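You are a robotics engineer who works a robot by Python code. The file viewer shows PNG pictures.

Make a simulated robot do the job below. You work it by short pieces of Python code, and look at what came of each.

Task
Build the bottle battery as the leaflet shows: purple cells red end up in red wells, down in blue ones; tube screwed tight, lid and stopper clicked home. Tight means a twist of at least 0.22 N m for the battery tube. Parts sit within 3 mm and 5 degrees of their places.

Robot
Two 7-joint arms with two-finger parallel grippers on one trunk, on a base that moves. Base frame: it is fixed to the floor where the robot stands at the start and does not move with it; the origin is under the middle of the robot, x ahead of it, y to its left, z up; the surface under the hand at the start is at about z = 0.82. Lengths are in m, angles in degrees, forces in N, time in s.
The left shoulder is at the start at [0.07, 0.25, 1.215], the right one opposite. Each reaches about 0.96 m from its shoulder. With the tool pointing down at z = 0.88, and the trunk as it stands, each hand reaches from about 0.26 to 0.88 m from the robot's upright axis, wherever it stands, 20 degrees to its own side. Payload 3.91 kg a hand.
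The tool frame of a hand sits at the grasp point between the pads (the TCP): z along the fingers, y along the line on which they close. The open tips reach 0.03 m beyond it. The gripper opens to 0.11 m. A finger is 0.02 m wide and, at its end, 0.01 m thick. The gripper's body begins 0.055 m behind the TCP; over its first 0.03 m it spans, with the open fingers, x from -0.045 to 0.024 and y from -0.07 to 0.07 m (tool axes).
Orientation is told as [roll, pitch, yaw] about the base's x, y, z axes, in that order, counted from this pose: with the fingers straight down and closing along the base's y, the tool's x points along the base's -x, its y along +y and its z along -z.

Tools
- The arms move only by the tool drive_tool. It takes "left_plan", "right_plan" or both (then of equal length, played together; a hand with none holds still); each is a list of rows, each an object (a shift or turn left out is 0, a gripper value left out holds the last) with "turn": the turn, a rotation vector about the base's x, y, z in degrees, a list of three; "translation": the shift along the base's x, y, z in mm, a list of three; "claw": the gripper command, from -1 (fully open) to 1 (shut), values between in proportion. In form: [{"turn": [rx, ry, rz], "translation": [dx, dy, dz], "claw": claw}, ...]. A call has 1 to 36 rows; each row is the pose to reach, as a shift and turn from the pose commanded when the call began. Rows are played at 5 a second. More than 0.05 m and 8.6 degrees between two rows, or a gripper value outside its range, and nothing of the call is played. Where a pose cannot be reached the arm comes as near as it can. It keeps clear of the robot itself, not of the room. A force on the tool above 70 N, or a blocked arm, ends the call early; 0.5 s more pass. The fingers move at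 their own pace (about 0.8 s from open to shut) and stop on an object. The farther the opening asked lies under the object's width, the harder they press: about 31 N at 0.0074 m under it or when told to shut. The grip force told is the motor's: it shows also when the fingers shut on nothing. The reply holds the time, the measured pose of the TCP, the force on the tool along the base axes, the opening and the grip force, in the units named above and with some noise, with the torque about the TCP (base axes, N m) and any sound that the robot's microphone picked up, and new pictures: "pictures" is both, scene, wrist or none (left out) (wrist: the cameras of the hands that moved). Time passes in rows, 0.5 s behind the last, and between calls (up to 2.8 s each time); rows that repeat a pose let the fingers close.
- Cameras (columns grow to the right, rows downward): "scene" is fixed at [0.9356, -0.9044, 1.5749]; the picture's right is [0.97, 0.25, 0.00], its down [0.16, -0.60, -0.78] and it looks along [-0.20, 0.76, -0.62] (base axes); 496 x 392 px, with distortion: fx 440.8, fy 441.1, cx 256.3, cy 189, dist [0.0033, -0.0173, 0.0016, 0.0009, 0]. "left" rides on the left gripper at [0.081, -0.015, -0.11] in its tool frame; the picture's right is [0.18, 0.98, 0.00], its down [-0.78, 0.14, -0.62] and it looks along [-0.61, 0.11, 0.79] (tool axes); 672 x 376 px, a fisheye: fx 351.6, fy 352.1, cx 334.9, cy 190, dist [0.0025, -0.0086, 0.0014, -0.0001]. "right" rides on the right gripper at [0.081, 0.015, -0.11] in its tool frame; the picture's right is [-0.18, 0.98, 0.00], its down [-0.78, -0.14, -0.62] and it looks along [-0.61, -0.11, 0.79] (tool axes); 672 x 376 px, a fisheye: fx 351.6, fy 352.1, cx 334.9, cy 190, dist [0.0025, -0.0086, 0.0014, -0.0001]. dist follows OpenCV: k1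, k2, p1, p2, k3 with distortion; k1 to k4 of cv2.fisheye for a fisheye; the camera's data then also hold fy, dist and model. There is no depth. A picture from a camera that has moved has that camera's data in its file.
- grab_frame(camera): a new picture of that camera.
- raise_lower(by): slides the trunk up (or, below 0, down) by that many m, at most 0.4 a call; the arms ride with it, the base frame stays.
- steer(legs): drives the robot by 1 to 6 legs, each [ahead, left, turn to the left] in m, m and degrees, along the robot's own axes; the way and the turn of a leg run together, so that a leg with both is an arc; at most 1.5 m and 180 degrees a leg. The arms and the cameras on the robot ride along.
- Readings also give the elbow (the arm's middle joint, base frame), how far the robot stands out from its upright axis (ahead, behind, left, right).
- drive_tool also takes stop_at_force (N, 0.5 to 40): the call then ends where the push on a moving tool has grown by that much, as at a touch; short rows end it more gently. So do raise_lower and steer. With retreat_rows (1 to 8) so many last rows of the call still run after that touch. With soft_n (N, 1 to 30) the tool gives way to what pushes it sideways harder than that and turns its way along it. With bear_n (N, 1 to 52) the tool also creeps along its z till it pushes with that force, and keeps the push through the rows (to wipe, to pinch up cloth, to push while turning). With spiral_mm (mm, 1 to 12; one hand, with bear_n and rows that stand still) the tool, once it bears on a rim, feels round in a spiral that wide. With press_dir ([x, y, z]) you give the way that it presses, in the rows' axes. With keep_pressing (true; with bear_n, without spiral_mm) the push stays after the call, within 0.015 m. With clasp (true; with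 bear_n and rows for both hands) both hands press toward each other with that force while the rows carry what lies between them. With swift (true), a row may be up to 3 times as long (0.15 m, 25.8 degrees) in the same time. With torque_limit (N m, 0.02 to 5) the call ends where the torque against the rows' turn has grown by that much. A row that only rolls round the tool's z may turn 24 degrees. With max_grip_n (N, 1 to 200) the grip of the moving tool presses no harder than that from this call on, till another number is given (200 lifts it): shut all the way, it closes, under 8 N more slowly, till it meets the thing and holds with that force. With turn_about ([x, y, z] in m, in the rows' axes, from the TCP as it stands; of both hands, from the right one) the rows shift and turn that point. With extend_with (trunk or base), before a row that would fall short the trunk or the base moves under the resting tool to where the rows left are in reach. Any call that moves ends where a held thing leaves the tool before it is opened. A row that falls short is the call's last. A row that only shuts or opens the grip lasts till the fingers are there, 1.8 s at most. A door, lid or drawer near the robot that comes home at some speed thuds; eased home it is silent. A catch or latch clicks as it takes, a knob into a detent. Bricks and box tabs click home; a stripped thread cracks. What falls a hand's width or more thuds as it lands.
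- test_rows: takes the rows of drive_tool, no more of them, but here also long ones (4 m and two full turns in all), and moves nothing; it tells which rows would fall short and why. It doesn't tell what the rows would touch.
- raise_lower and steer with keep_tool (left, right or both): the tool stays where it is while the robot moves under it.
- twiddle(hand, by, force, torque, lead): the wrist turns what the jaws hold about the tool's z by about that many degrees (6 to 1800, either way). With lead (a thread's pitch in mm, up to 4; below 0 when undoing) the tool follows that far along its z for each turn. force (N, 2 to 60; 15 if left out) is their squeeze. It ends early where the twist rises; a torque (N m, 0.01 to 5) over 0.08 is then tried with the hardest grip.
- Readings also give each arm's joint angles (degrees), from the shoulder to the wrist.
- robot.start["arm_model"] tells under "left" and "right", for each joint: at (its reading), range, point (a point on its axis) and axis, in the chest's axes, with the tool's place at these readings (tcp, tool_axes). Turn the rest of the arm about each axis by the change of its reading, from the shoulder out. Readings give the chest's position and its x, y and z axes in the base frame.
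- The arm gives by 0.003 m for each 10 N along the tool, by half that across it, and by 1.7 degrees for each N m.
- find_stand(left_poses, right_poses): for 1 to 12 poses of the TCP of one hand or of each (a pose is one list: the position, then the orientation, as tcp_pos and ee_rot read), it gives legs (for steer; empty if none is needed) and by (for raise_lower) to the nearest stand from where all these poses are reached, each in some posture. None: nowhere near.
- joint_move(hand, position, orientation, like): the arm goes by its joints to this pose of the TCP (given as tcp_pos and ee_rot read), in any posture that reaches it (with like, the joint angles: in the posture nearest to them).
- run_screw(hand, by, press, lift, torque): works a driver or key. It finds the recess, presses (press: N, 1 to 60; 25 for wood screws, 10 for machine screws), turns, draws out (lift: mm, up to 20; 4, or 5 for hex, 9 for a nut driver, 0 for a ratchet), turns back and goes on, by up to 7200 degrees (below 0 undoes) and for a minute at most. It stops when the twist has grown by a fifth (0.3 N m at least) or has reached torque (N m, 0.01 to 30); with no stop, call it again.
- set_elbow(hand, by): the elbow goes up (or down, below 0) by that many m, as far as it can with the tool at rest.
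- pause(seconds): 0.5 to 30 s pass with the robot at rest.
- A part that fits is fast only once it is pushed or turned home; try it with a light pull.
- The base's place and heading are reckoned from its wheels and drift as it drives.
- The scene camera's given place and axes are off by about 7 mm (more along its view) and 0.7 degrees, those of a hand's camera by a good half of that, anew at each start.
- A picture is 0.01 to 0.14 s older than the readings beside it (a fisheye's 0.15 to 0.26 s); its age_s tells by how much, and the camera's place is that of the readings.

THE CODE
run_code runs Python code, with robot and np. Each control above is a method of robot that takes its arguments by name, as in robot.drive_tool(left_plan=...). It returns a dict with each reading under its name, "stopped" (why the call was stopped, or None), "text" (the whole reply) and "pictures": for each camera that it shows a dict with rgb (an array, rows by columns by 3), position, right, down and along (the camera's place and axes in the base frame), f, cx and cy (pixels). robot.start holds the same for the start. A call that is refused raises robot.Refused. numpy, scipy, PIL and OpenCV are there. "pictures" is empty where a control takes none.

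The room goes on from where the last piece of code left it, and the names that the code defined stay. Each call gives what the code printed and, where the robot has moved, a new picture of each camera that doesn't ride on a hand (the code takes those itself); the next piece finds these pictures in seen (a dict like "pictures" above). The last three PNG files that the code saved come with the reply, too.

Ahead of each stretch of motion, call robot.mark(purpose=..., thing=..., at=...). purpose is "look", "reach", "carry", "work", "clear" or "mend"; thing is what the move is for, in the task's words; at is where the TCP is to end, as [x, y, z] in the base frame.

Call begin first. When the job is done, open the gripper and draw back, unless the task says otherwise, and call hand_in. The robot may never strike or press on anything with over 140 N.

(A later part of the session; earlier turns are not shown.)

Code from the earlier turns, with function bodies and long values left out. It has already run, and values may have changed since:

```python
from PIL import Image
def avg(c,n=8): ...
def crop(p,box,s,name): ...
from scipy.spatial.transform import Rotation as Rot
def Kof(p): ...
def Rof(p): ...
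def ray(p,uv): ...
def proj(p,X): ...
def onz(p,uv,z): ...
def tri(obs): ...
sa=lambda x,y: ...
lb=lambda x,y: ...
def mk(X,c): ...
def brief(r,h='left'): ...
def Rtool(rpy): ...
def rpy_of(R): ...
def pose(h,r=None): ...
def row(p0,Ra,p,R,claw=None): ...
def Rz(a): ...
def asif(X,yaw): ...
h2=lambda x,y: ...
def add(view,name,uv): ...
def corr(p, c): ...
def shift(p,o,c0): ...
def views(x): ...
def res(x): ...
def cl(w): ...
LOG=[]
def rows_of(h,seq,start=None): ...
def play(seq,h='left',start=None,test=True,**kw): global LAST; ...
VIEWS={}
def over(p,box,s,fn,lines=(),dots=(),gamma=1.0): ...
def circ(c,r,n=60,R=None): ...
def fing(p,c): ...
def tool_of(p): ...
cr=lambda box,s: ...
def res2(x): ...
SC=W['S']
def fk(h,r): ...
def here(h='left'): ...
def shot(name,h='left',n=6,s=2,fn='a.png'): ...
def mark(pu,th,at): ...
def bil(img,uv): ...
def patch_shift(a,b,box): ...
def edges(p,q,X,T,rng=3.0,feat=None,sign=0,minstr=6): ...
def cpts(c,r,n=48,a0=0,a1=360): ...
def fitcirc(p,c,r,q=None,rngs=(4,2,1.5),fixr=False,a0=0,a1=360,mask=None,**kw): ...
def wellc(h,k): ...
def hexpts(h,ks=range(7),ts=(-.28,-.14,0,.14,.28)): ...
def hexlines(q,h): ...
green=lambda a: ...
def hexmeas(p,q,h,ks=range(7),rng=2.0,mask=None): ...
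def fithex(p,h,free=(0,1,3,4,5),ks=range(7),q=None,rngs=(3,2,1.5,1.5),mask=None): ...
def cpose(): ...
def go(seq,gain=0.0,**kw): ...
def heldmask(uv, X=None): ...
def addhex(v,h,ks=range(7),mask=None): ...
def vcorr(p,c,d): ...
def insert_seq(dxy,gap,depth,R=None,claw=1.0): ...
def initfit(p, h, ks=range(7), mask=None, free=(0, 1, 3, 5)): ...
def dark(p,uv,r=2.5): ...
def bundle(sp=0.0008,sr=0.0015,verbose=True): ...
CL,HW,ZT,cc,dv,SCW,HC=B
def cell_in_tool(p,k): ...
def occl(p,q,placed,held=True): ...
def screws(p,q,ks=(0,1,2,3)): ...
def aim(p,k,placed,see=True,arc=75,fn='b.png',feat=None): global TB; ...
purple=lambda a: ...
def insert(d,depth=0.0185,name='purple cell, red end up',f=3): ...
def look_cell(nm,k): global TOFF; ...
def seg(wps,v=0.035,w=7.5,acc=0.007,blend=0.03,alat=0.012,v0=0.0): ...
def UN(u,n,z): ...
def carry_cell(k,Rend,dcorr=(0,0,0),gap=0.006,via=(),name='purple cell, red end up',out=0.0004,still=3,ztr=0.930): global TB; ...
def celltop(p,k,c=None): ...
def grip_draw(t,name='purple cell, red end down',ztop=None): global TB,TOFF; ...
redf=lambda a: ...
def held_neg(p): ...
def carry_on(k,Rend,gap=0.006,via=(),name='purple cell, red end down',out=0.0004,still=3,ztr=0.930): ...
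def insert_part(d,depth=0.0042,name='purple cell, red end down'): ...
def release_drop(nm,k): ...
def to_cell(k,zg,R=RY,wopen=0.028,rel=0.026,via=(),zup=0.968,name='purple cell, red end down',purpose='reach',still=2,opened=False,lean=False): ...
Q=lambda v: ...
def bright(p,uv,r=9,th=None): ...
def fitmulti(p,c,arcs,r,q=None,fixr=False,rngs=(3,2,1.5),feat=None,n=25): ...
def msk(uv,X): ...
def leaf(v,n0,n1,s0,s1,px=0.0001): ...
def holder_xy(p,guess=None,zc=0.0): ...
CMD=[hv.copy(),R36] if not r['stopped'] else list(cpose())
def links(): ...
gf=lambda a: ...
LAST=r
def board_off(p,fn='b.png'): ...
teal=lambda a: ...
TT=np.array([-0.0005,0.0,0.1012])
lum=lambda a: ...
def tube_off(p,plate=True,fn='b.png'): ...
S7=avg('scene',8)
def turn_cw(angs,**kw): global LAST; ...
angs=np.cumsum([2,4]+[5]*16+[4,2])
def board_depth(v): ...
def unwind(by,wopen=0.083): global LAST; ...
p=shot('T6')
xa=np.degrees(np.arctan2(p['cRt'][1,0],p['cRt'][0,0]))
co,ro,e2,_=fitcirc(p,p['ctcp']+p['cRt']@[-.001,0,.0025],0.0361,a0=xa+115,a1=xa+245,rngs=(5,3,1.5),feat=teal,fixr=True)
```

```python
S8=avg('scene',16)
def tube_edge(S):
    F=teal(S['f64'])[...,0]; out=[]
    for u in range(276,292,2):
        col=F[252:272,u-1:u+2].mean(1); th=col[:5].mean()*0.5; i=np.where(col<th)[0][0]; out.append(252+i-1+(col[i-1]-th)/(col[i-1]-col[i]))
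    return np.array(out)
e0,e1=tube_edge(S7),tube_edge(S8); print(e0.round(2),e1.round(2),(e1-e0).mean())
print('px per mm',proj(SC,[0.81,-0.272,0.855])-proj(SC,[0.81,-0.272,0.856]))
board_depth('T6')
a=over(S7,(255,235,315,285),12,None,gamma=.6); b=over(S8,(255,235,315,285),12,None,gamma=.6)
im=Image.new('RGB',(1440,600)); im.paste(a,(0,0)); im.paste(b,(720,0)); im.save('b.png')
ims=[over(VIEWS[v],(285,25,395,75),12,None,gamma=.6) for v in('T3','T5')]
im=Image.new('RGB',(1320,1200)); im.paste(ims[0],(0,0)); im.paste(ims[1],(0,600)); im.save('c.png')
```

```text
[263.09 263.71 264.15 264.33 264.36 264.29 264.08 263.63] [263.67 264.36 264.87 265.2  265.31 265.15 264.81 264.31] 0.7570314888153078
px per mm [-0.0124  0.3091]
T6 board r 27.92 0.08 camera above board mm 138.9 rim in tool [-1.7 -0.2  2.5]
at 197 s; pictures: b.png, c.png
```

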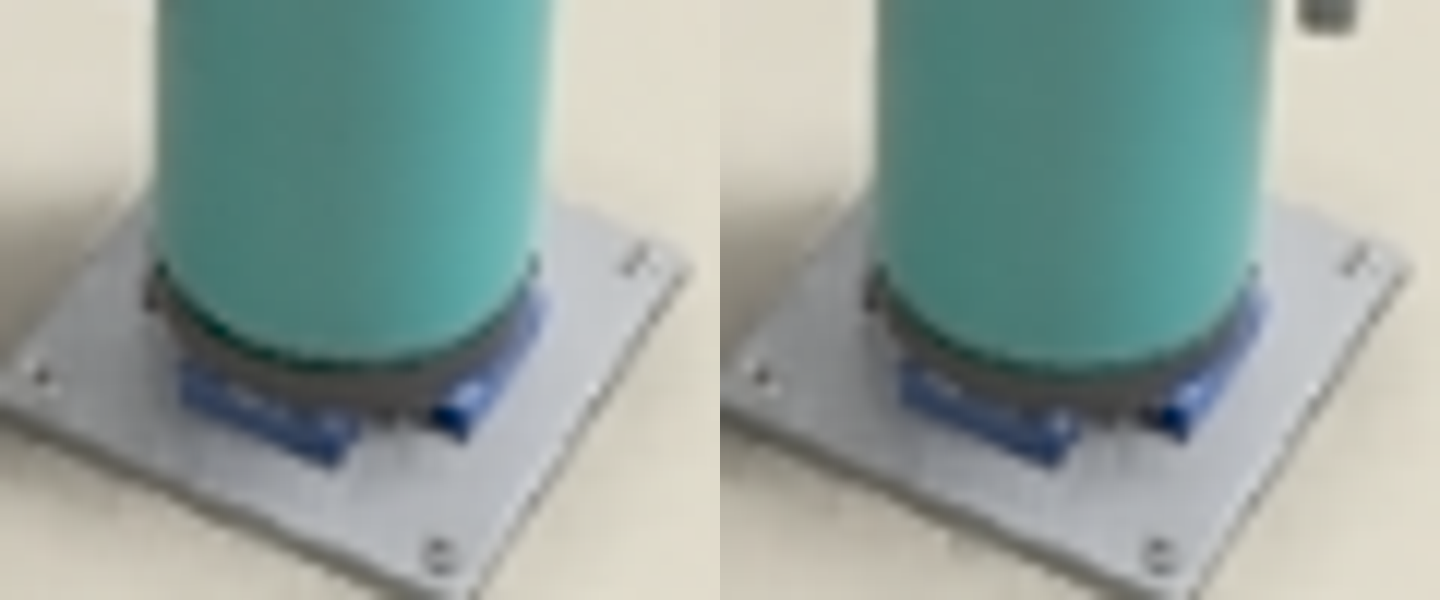

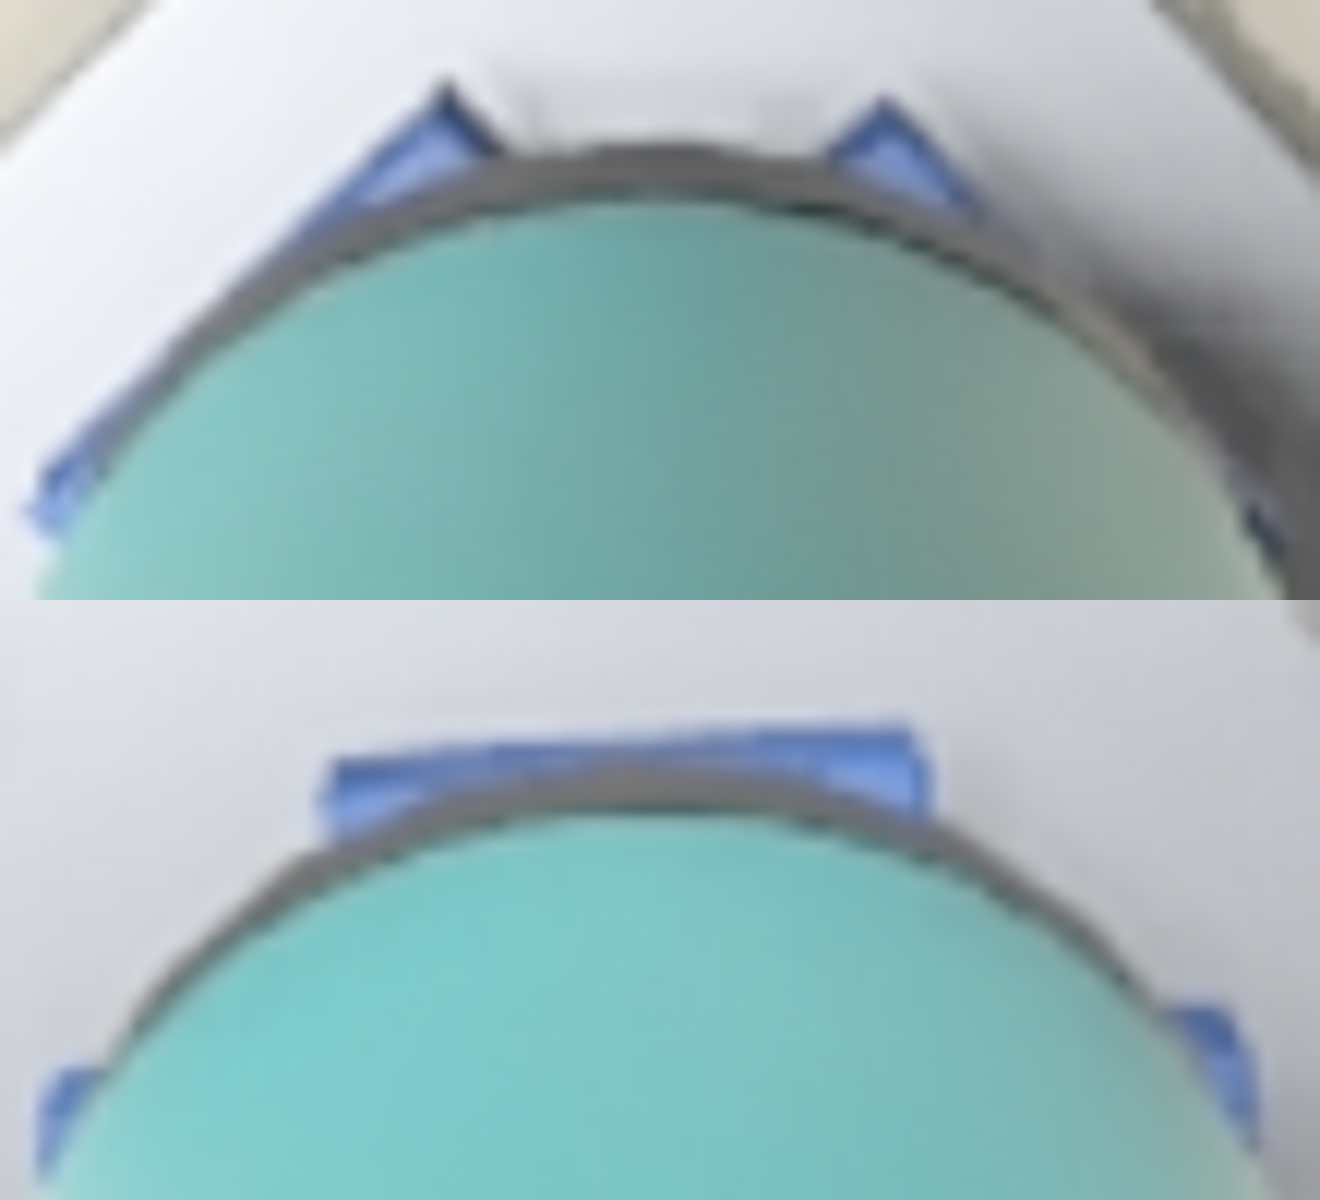

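```python
m=cpose(); fix=Rot.from_matrix(Rtool([0,0,rpy_of(m[1])[2]])@m[1].T).as_rotvec(degrees=True)*0.7
mark('work','tube',m[0])
r=robot.drive_tool(left_plan=[{'turn':fix.round(3).tolist(),'claw':cl(.078)},{'turn':fix.round(3).tolist(),'claw':1.0}]); LAST=r; brief(r)
angs=np.cumsum([2,4]+[5]*32+[4,2])
r=turn_cw(angs,bear_n=4,torque_limit=0.3); print(r['text'])
p=shot('T7')
```

```text
t 198.5 stop None | left [0.8095, -0.2327, 0.9548] [0.2, 0.2, 87.9] F [0.8, 0.1, 0.6] M [0.09, -0.05, 0.01] open 0.0725 grip 15.5 q [60.6, 21.9, -71.0, 50.0, 64.7, -77.6, 135.2] elb [0.5458, 0.0223, 1.2298]
   >> left joints allow a turn about the tool's z of: [310.0, -40.0]
   >> stops so far: 1
t 206.1 stop None | left [0.8088, -0.2345, 0.9535] [0.2, 0.0, -83.6] F [1.3, -0.8, 3.7] M [0.03, -0.02, 0.04] open 0.0725 grip 15.4 q [63.1, 22.3, -77.5, 49.7, 69.6, -75.1, -35.1] elb [0.5517, 0.0195, 1.244]
   >> left joints allow a turn about the tool's z of: [130.0, -210.0]
   >> stops so far: 1
turned 171.5 dz mm [ 1.2 -1.4 -0. ] tube bottom z 0.8543
time: 206.1
left_tcp_pos: [0.8088, -0.2345, 0.9535]
left_ee_rot: [0.2, 0.0, -83.6]
left_contact_force: [1.3, -0.8, 3.7]
left_moment: [0.03, -0.02, 0.04]
left_opening: 0.0725
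left_finger_force: 15.4
left_joint angles: [63.1, 22.3, -77.5, 49.7, 69.6, -75.1, -35.1]
left_elbow: [0.5517, 0.0195, 1.244]
right_tcp_pos: [0.3864, -0.7247, 1.2825]
right_ee_rot: [0.1, 0.1, -21.2]
right_contact_force: [-1.4, -0.5, -1.2]
right_moment: [-0.02, -0.01, -0.01]
right_opening: 0.11
right_finger_force: 0.0
right_joint angles: [78.6, 66.3, -66.2, 111.5, -89.5, 104.0, -135.7]
right_elbow: [0.0415, -0.8456, 1.3844]
left joints allow a turn about the tool's z of: [130.0, -210.0]
trunk travel left (down, up): [-0.848, 0.092]
robot x, y, heading: [0.0286, -0.1877, -21.0]
stands out: [0.8, 0.29, 0.46, 0.691]
chest position: [0.0394, -0.1916, 1.4126]
chest axes: [[0.9323, -0.3617, -0.004], [0.3617, 0.9323, 0.001], [0.0034, -0.0024, 1.0]]
stops so far: 1
T7 cam-derived [ 0.8091 -0.2344  0.9555] [  0.15  -0.15 -83.59] reading [ 0.8088 -0.2345  0.9535]
at 206 s; pictures: scene, a.png
```

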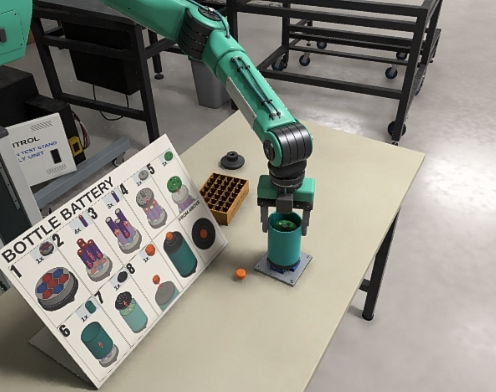

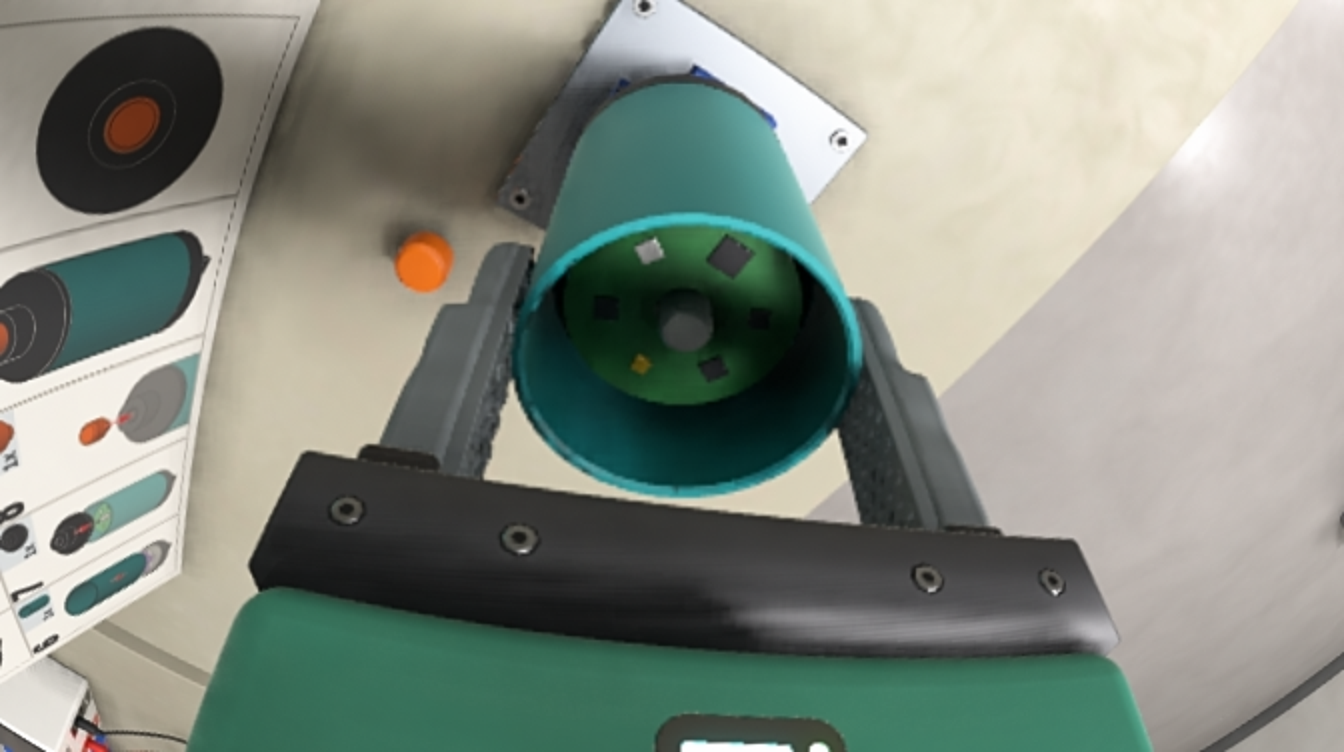

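```python
S9=avg('scene',16); e2=tube_edge(S9); print('sunk mm since set on',(e2-e0).mean()/0.309); board_depth('T7')
angs=np.cumsum([2,4]+[5]*22+[4,2])
r=turn_cw(angs,bear_n=4,torque_limit=0.3)
p=shot('T8'); S10=avg('scene',16); e3=tube_edge(S10); print('sunk mm since set on',(e3-e0).mean()/0.309)
```

```text
sunk mm since set on 3.362868640821498
T7 board r 28.23 0.08 camera above board mm 138.9 rim in tool [-1.   0.4  2.5]
t 211.7 stop None | left [0.8088, -0.2346, 0.9539] [0.1, 0.4, 154.0] F [-1.1, -0.8, 2.3] M [-0.03, -0.01, 0.03] open 0.0725 grip 15.2 q [64.5, 22.6, -81.1, 49.7, 72.5, -73.5, -157.2] elb [0.5577, 0.0233, 1.2522]
   >> left joints allow a turn about the tool's z of: [10.0, -340.0]
   >> stops so far: 1
turned 122.6 dz mm [-0.3  0.1 -1.4] tube bottom z 0.8529
T8 cam-derived [ 0.8088 -0.2343  0.9541] [  0.02   0.25 153.84] reading [ 0.8088 -0.2346  0.9539]
sunk mm since set on 3.9280893602403766
at 212 s; pictures: scene, a.png
```

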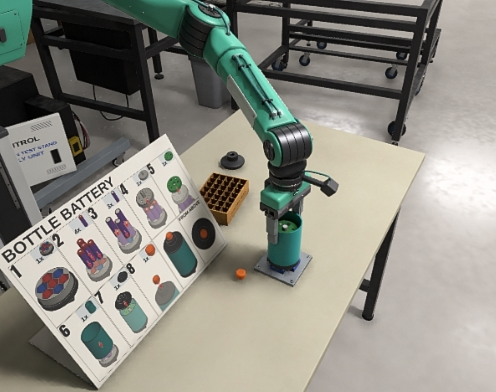

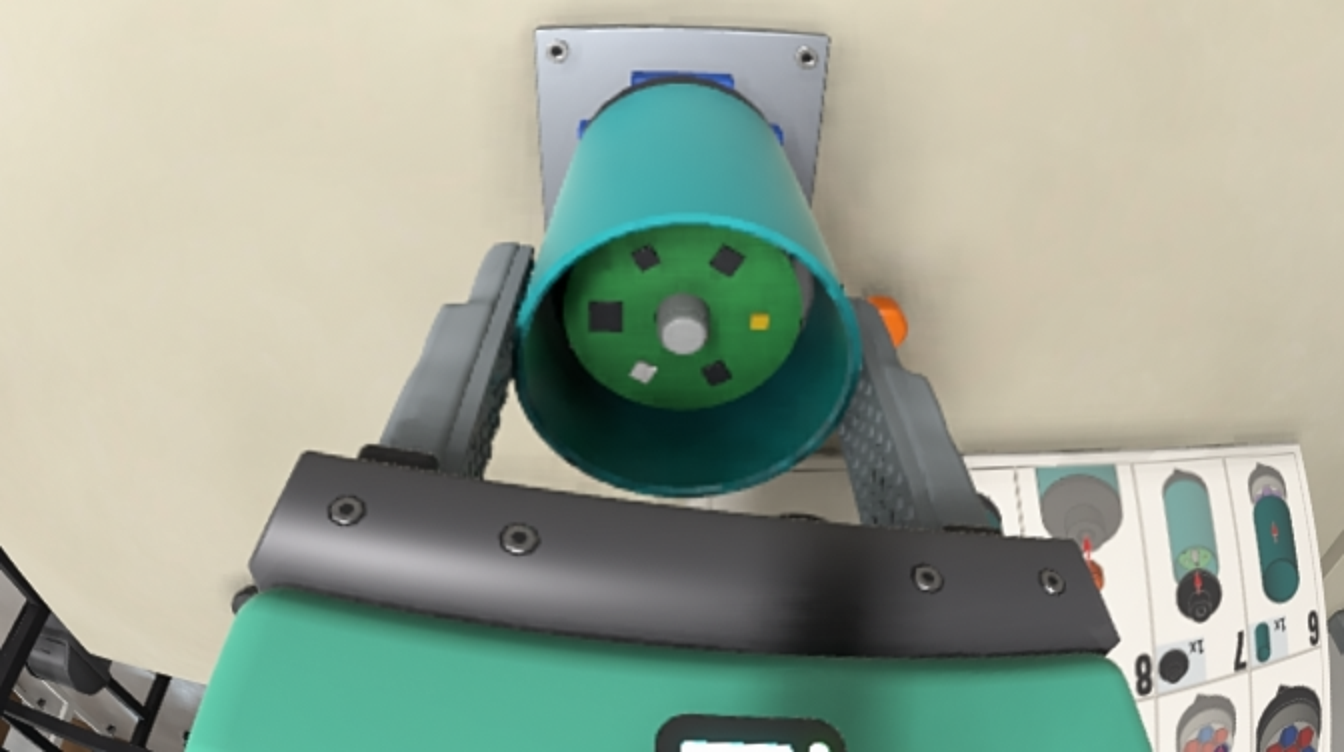

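```python
import inspect
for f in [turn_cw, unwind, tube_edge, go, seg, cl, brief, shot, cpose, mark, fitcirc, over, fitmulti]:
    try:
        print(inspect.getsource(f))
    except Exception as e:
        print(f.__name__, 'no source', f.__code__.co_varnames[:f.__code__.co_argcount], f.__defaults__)
print(CMD[0], rpy_of(CMD[1]))
print(LAST['text'])
from PIL import Image
s=robot.grab_frame(camera='scene')
print(type(s), s.keys())
```

```text
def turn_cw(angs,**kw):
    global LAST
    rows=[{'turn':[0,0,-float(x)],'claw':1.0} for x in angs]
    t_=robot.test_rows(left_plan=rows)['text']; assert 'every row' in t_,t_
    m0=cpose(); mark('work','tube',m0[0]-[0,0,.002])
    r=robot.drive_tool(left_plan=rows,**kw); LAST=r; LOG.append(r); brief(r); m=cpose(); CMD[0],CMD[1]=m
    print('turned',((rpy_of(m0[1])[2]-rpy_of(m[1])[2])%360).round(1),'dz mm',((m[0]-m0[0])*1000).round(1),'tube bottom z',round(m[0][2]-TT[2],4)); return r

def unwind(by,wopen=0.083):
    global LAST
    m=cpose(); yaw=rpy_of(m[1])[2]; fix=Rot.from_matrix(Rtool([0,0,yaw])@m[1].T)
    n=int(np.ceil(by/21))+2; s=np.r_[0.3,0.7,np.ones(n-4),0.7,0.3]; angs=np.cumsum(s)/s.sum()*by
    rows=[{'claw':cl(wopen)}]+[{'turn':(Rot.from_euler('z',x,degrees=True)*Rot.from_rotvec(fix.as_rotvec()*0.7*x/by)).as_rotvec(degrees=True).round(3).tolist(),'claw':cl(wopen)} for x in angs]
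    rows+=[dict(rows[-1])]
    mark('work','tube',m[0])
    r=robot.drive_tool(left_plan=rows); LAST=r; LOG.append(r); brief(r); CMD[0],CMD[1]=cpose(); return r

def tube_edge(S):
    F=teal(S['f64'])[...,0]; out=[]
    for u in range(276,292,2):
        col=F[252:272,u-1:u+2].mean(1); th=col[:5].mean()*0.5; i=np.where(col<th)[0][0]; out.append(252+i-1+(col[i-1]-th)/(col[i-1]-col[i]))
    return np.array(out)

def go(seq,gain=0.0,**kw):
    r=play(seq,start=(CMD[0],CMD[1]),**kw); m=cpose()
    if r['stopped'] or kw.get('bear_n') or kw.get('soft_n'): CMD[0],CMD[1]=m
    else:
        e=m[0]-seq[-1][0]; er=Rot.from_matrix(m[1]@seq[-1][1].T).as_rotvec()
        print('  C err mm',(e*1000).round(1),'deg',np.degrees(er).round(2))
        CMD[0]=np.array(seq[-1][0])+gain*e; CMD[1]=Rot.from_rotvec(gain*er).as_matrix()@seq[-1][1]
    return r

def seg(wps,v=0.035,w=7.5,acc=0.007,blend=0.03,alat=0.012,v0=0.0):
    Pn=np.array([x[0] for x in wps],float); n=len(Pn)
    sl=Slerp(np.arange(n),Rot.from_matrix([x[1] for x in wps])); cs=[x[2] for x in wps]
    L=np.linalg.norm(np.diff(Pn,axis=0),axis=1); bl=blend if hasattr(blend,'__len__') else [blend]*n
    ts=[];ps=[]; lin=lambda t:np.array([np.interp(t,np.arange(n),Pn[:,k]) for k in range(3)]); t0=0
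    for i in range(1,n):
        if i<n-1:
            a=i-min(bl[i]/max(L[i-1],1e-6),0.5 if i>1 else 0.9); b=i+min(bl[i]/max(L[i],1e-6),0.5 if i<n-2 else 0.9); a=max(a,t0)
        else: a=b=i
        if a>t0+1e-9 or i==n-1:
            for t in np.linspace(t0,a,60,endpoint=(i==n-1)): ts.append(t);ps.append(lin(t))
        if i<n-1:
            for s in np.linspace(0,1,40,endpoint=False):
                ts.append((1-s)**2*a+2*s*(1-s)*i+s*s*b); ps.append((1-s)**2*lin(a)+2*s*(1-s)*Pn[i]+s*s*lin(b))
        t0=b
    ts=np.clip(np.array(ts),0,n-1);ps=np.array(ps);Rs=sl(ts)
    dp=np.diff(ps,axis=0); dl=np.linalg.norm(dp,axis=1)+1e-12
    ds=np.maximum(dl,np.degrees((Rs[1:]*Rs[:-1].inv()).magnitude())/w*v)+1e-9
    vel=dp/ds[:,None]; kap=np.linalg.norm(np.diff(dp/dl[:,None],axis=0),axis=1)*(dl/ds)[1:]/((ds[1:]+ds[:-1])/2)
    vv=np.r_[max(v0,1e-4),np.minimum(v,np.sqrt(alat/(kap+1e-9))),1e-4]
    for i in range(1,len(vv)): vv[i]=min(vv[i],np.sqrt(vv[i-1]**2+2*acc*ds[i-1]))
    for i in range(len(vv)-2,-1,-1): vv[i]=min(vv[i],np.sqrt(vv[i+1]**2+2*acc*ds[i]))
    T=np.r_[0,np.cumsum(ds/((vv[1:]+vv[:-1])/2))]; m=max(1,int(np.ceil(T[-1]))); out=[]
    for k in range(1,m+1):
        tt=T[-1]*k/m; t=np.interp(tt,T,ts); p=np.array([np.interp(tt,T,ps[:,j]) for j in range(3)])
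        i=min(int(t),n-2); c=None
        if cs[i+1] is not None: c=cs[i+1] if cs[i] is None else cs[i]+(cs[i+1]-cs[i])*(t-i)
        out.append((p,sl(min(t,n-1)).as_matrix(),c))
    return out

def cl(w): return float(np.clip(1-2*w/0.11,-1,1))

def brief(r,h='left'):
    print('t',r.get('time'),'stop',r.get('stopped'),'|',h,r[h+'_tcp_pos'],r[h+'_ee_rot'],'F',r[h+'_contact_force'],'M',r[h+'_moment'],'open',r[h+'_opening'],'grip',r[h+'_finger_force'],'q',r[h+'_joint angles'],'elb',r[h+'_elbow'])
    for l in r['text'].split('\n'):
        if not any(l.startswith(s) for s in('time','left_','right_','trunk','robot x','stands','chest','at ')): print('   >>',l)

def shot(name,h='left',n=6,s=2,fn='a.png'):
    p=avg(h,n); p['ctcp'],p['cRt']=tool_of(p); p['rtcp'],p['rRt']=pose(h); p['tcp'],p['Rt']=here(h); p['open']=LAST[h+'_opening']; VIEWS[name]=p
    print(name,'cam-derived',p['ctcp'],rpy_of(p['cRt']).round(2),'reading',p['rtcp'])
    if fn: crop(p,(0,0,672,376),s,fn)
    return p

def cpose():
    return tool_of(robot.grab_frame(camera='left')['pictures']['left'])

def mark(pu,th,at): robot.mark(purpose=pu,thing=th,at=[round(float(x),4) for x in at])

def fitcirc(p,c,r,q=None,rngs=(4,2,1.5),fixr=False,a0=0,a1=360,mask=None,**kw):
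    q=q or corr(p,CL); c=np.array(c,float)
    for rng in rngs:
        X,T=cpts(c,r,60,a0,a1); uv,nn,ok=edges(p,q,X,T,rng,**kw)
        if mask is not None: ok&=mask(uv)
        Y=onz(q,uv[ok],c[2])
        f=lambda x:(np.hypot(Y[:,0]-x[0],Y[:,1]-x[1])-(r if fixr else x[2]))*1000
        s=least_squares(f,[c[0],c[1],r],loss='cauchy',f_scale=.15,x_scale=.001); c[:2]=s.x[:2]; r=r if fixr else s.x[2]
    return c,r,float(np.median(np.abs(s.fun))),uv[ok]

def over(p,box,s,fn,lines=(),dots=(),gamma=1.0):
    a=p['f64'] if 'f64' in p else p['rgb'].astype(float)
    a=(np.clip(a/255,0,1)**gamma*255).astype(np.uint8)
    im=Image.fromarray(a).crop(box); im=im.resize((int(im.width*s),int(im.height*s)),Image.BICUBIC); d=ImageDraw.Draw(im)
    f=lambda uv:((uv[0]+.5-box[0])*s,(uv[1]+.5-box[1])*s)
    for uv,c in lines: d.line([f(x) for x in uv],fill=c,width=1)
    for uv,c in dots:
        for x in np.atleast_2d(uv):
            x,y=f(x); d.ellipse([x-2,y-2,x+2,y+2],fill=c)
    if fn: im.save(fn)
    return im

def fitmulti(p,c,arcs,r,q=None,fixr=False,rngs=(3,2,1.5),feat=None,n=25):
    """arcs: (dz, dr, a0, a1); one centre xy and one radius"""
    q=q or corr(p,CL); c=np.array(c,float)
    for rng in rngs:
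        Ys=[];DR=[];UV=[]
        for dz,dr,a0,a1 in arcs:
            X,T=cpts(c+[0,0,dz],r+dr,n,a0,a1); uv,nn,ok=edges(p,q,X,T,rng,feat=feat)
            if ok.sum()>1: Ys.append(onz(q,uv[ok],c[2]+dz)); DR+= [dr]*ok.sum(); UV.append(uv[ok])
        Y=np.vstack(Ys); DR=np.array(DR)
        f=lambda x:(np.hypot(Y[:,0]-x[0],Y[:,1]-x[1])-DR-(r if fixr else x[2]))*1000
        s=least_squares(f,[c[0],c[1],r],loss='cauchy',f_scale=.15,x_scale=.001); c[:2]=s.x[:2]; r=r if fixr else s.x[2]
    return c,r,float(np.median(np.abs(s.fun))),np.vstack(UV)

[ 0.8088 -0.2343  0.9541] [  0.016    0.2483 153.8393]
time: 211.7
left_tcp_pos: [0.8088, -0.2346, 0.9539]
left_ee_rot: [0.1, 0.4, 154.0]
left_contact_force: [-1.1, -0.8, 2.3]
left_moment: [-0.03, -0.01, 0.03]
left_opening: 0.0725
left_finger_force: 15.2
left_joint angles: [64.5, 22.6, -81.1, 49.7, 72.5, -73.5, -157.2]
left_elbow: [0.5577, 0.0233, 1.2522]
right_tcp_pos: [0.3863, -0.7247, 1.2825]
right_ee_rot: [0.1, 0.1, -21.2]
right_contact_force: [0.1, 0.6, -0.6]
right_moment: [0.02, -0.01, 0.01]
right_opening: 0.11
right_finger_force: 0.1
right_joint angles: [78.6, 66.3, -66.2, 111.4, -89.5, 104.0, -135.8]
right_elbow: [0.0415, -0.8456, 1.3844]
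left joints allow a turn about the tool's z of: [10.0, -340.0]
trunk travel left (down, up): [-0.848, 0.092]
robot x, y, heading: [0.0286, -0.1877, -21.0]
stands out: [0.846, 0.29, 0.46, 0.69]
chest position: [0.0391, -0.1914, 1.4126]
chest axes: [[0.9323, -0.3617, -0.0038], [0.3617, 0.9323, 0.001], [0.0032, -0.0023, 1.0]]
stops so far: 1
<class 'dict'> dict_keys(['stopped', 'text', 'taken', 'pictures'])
at 212 s; pictures: none, as the robot has not moved
```

```python
S=avg('scene',16)
print((tube_edge(S)-e0).mean()/0.309)
over(S,(220,190,350,300),8,'s.png')
p=shot('K0',fn='a.png')
over(S,(0,0,496,392),2,'s2.png')
```

```text
3.910402125491752
K0 cam-derived [ 0.8088 -0.2343  0.9541] [  0.02   0.25 153.84] reading [ 0.8088 -0.2346  0.9539]
at 212 s; pictures: s.png, a.png, s2.png
```

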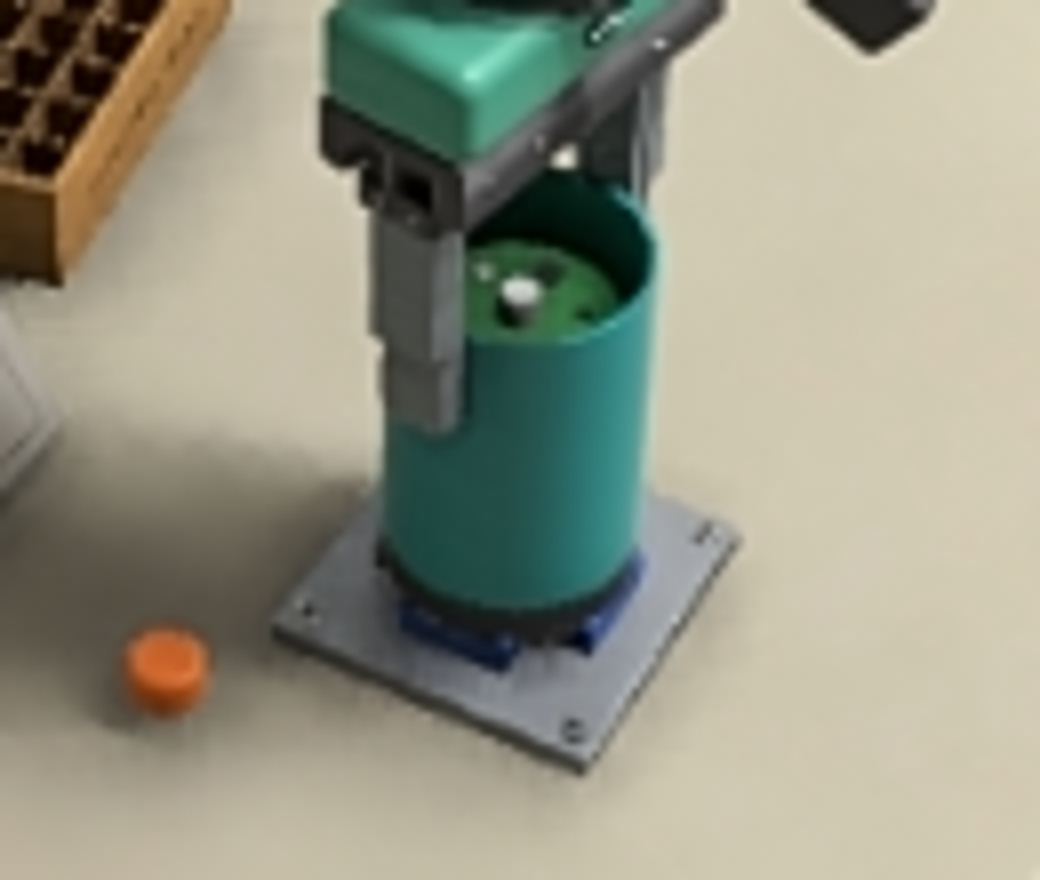

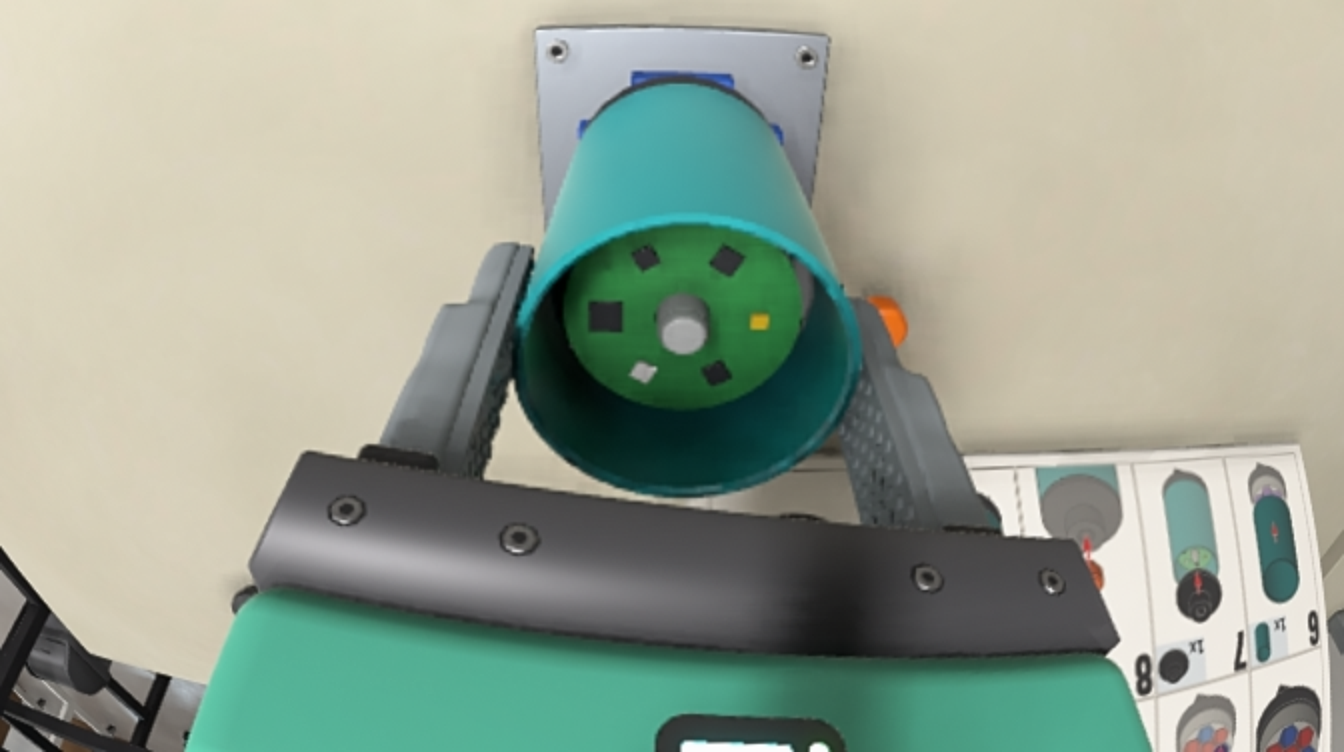

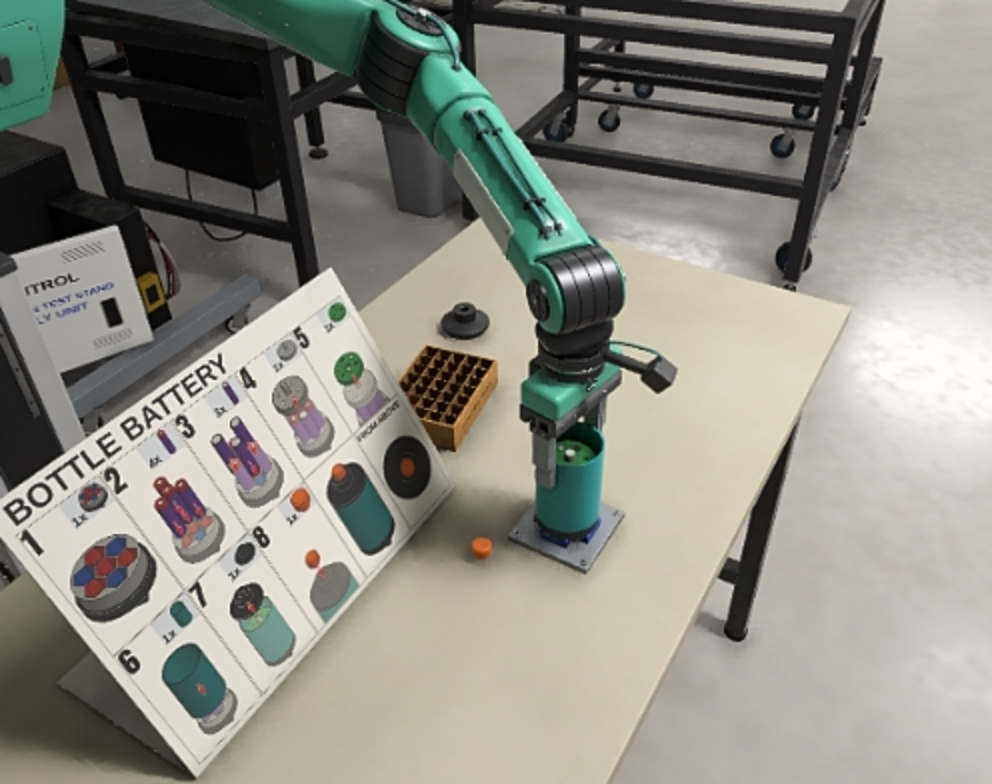

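```python
r=unwind(230)
m=cpose(); print(m[0], rpy_of(m[1]))
S=avg('scene',16); print((tube_edge(S)-e0).mean()/0.309)
p=shot('K1',fn='a.png')
```

```text
t 215.1 stop None | left [0.8087, -0.2334, 0.9512] [-0.1, 0.0, 24.2] F [-0.6, 0.1, 0.6] M [0.02, 0.02, -0.01] open 0.0833 grip 0.0 q [56.8, 20.1, -61.4, 49.3, 56.7, -80.7, 69.5] elb [0.535, 0.0148, 1.2132]
   >> left joints allow a turn about the tool's z of: [240.0, -110.0]
   >> stops so far: 1
[ 0.8097 -0.2331  0.9524] [-0.1538 -0.0384 24.2523]
4.0898642596010095
K1 cam-derived [ 0.8097 -0.2331  0.9524] [-0.15 -0.04 24.25] reading [ 0.8087 -0.2334  0.9512]
at 215 s; pictures: scene, a.png
```

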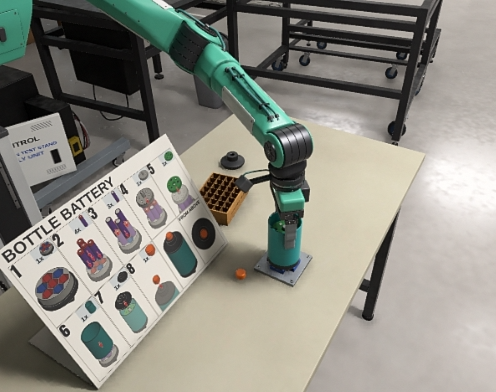

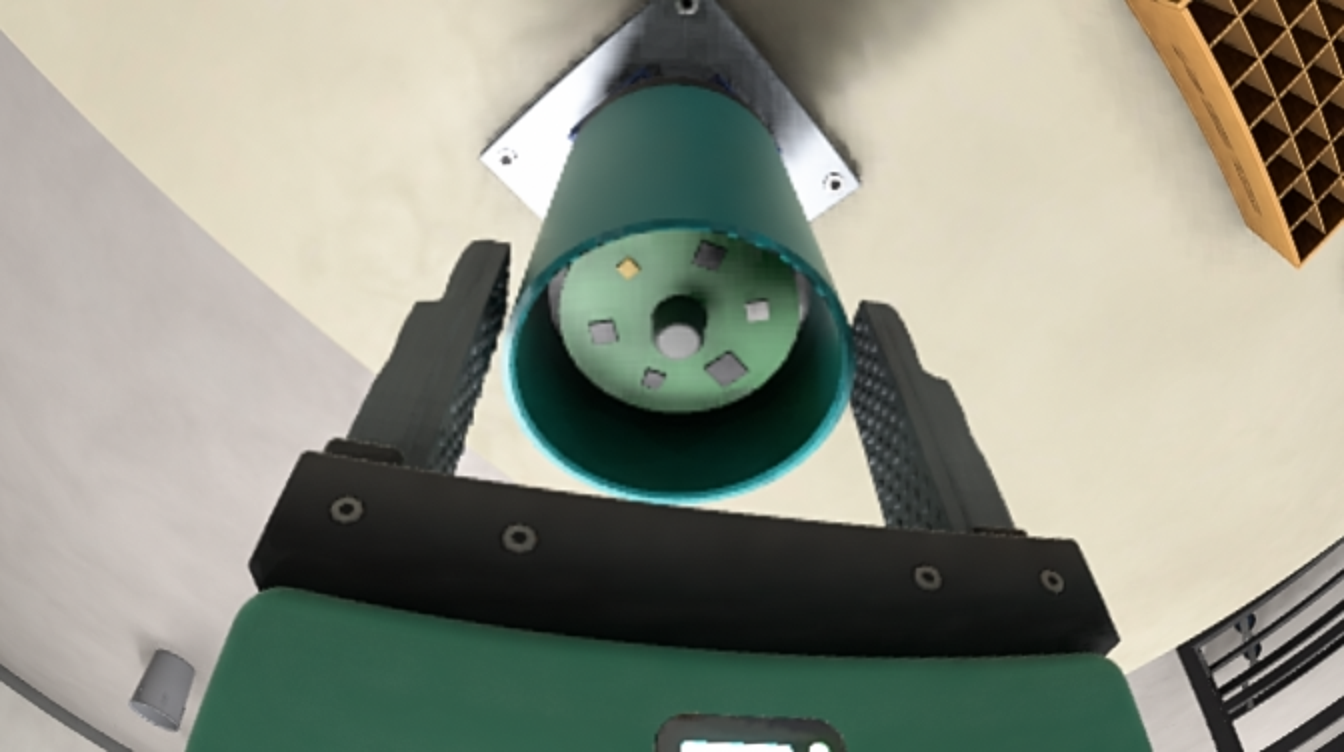

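```python
for k in ['K0','K1']:
    p=VIEWS[k]
    c,r_,e,uv=fitcirc(p,[0.8095,-0.2355,0.951],0.0361,rngs=(6,3,2),feat=teal)
    print(k,c,r_,e,'tool',(p['cRt'].T@(c-p['ctcp'])*1000).round(1))
    over(p,(220,80,460,270),4,k+'.png',dots=[(uv,'red')])
```

```text
K0 [ 0.808  -0.2343  0.951 ] 0.03656896555200125 0.06280792018052012 tool [-0.7  0.4  3.1]
K1 [ 0.8117 -0.2336  0.951 ] 0.03669751801525173 0.08534019962895198 tool [-1.6 -1.3  1.4]
at 215 s; pictures: K0.png, K1.png
```

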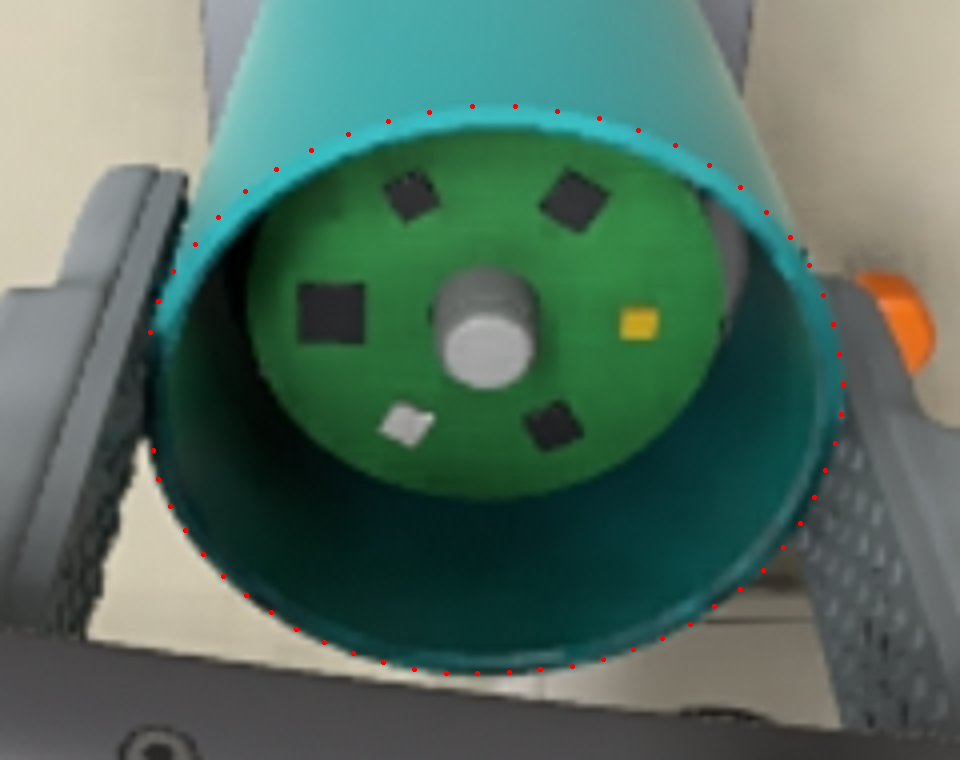

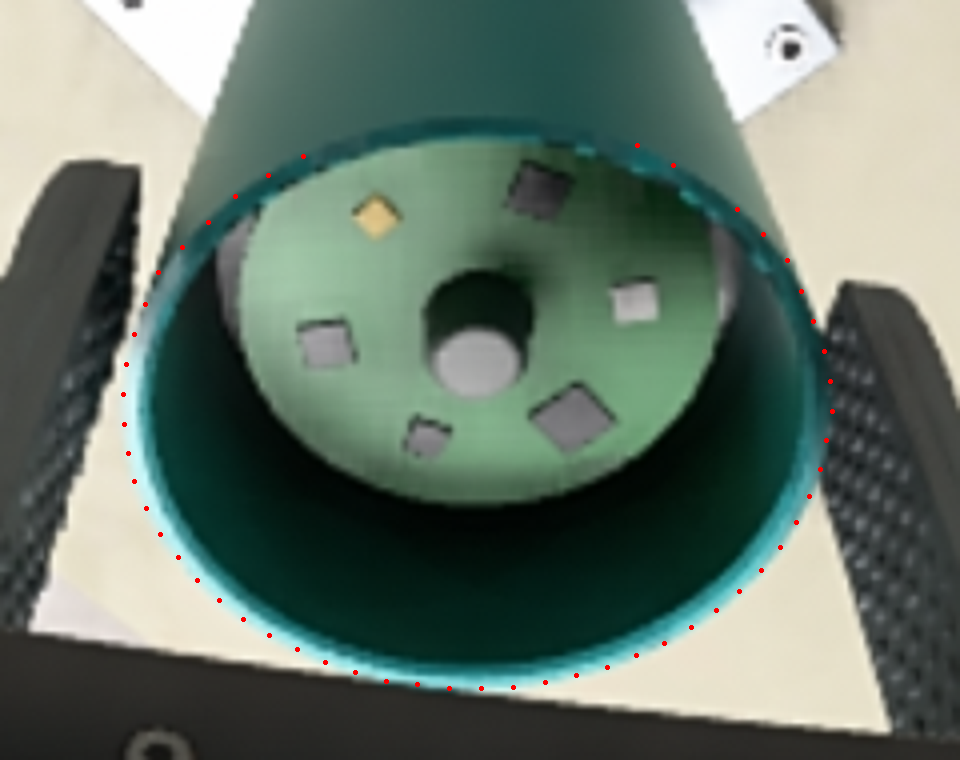

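```python
m=cpose(); d=m[1]@np.array([-0.4,-1.5,0]); d[2]=0
mark('work','tube',m[0]+d/1000)
rows=[{'translation':(d*0.7).round(2).tolist(),'claw':cl(0.078)},{'translation':d.round(2).tolist(),'claw':cl(0.075)},{'translation':d.round(2).tolist(),'claw':1.0}]
r=robot.drive_tool(left_plan=rows,max_grip_n=16); LAST=r; LOG.append(r); brief(r); CMD[0],CMD[1]=cpose(); print(CMD[0],rpy_of(CMD[1]))
```

```text
t 216.1 stop None | left [0.8103, -0.2372, 0.9513] [0.2, 0.3, 24.3] F [-1.8, -0.2, -0.7] M [-0.01, 0.08, -0.01] open 0.0726 grip 15.2 q [57.2, 19.5, -61.4, 48.0, 56.7, -80.7, 68.9] elb [0.5342, 0.0109, 1.2127]
   >> left joints allow a turn about the tool's z of: [240.0, -110.0]
   >> stops so far: 1
[ 0.809  -0.2348  0.9516] [ 0.0849  0.1447 24.2588]
at 216 s; pictures: scene
```

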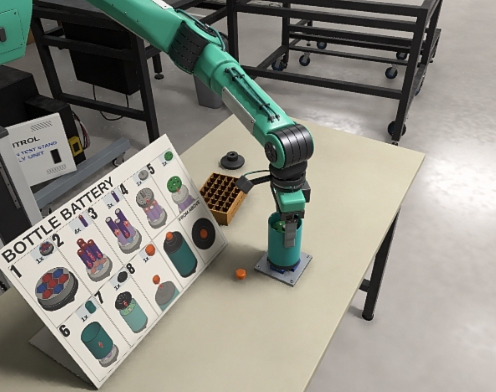

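```python
r=turn_cw(np.cumsum([2,3]+[4]*32+[3,2]),bear_n=4,torque_limit=0.3)
S=avg('scene',16); print((tube_edge(S)-e0).mean()/0.309)
over(S,(220,190,350,300),8,'s.png')
```

```text
t 222.4 stop stopped in row 26 (left hand): the torque grew by the amount asked; the commanded pose is now the measured one | left [0.8104, -0.2364, 0.9504] [-0.3, 0.0, -70.8] F [-1.5, 0.5, -0.2] M [-0.02, 0.02, 0.0] open 0.0726 grip 15.6 q [59.5, 20.4, -67.8, 47.9, 62.1, -78.4, -25.0] elb [0.5424, 0.0111, 1.2274]
   >> left joints allow a turn about the tool's z of: [150.0, -210.0]
   >> stops so far: 1
   >> stopped in row 26 (left hand): the torque grew by the amount asked; the commanded pose is now the measured one
turned 95.2 dz mm [ 2.  -1.7 -1.5] tube bottom z 0.8489
5.400992956217626
at 222 s; pictures: scene, s.png
```

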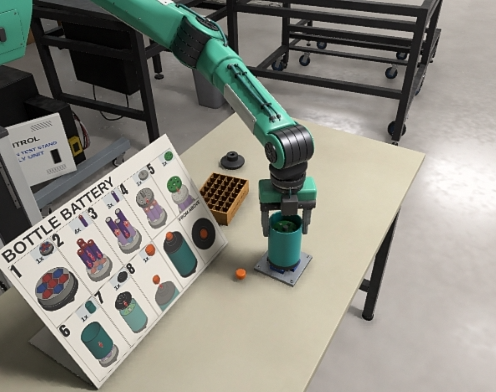

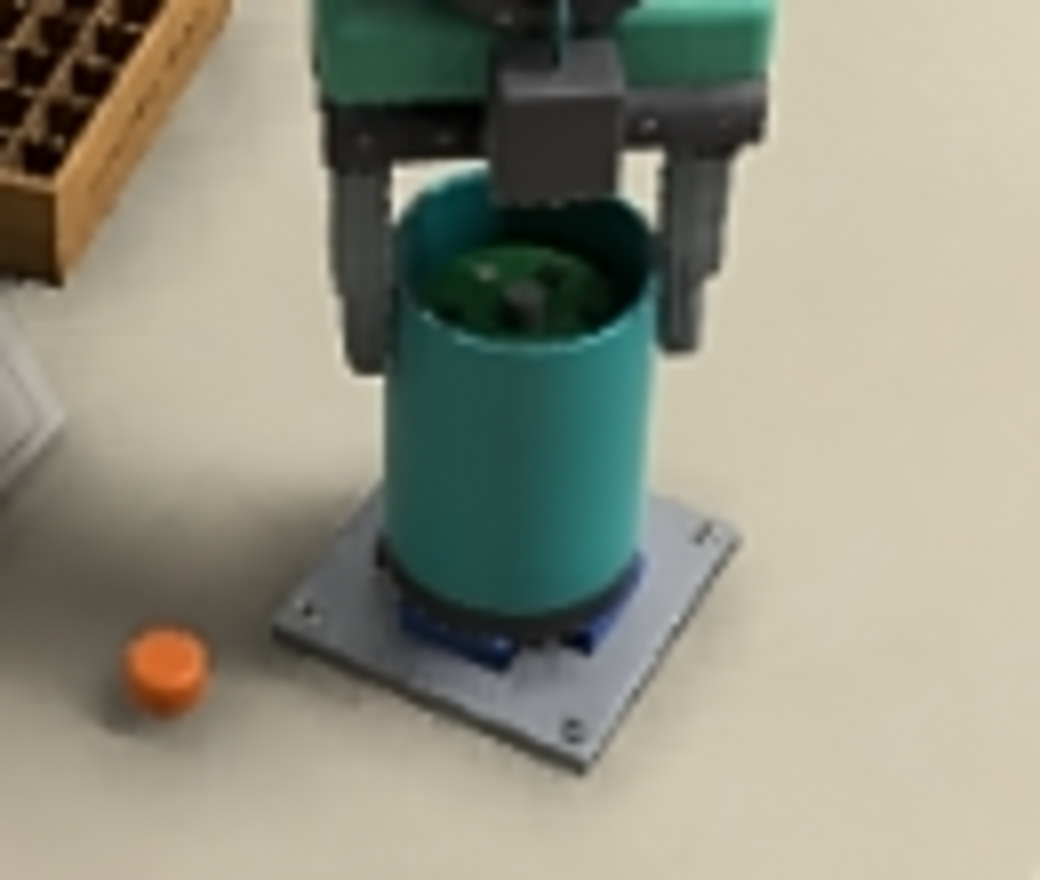

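```python
p=shot('K2',fn='a.png')
m0=cpose(); mark('work','tube',m0[0])
rows=[{'turn':[0,0,-x],'claw':1.0} for x in [0.5,1.0,1.5,1.5,1.5,1.5]]
r=robot.drive_tool(left_plan=rows,torque_limit=0.42); LAST=r; LOG.append(r); brief(r); print(r['text'][:400])
m=cpose(); CMD[0],CMD[1]=m; print(rpy_of(m0[1]),rpy_of(m[1]))
```

```text
K2 cam-derived [ 0.8109 -0.2365  0.9501] [ -0.33  -0.08 -70.9 ] reading [ 0.8104 -0.2364  0.9504]
t 223.8 stop None | left [0.8101, -0.2371, 0.9492] [-0.1, -0.1, -71.9] F [-0.3, 0.2, 0.2] M [0.04, -0.07, 0.18] open 0.0726 grip 15.3 q [59.3, 20.6, -67.9, 48.4, 61.9, -78.3, -25.7] elb [0.5431, 0.0148, 1.2264]
   >> left joints allow a turn about the tool's z of: [140.0, -210.0]
   >> stops so far: 1
time: 223.8
left_tcp_pos: [0.8101, -0.2371, 0.9492]
left_ee_rot: [-0.1, -0.1, -71.9]
left_contact_force: [-0.3, 0.2, 0.2]
left_mean force: [-0.47, 0.22, -0.28]
left_moment: [0.04, -0.07, 0.18]
left_opening: 0.0726
left_finger_force: 15.3
left_joint angles: [59.3, 20.6, -67.9, 48.4, 61.9, -78.3, -25.7]
left_elbow: [0.5431, 0.0148, 1.2264]
right_tcp_pos: [0.3864, -0.7244, 1.2826]
right_ee_rot: [0.0,
[ -0.3327  -0.0808 -70.8985] [ -0.17     0.0113 -71.9959]
at 224 s; pictures: scene, a.png
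```

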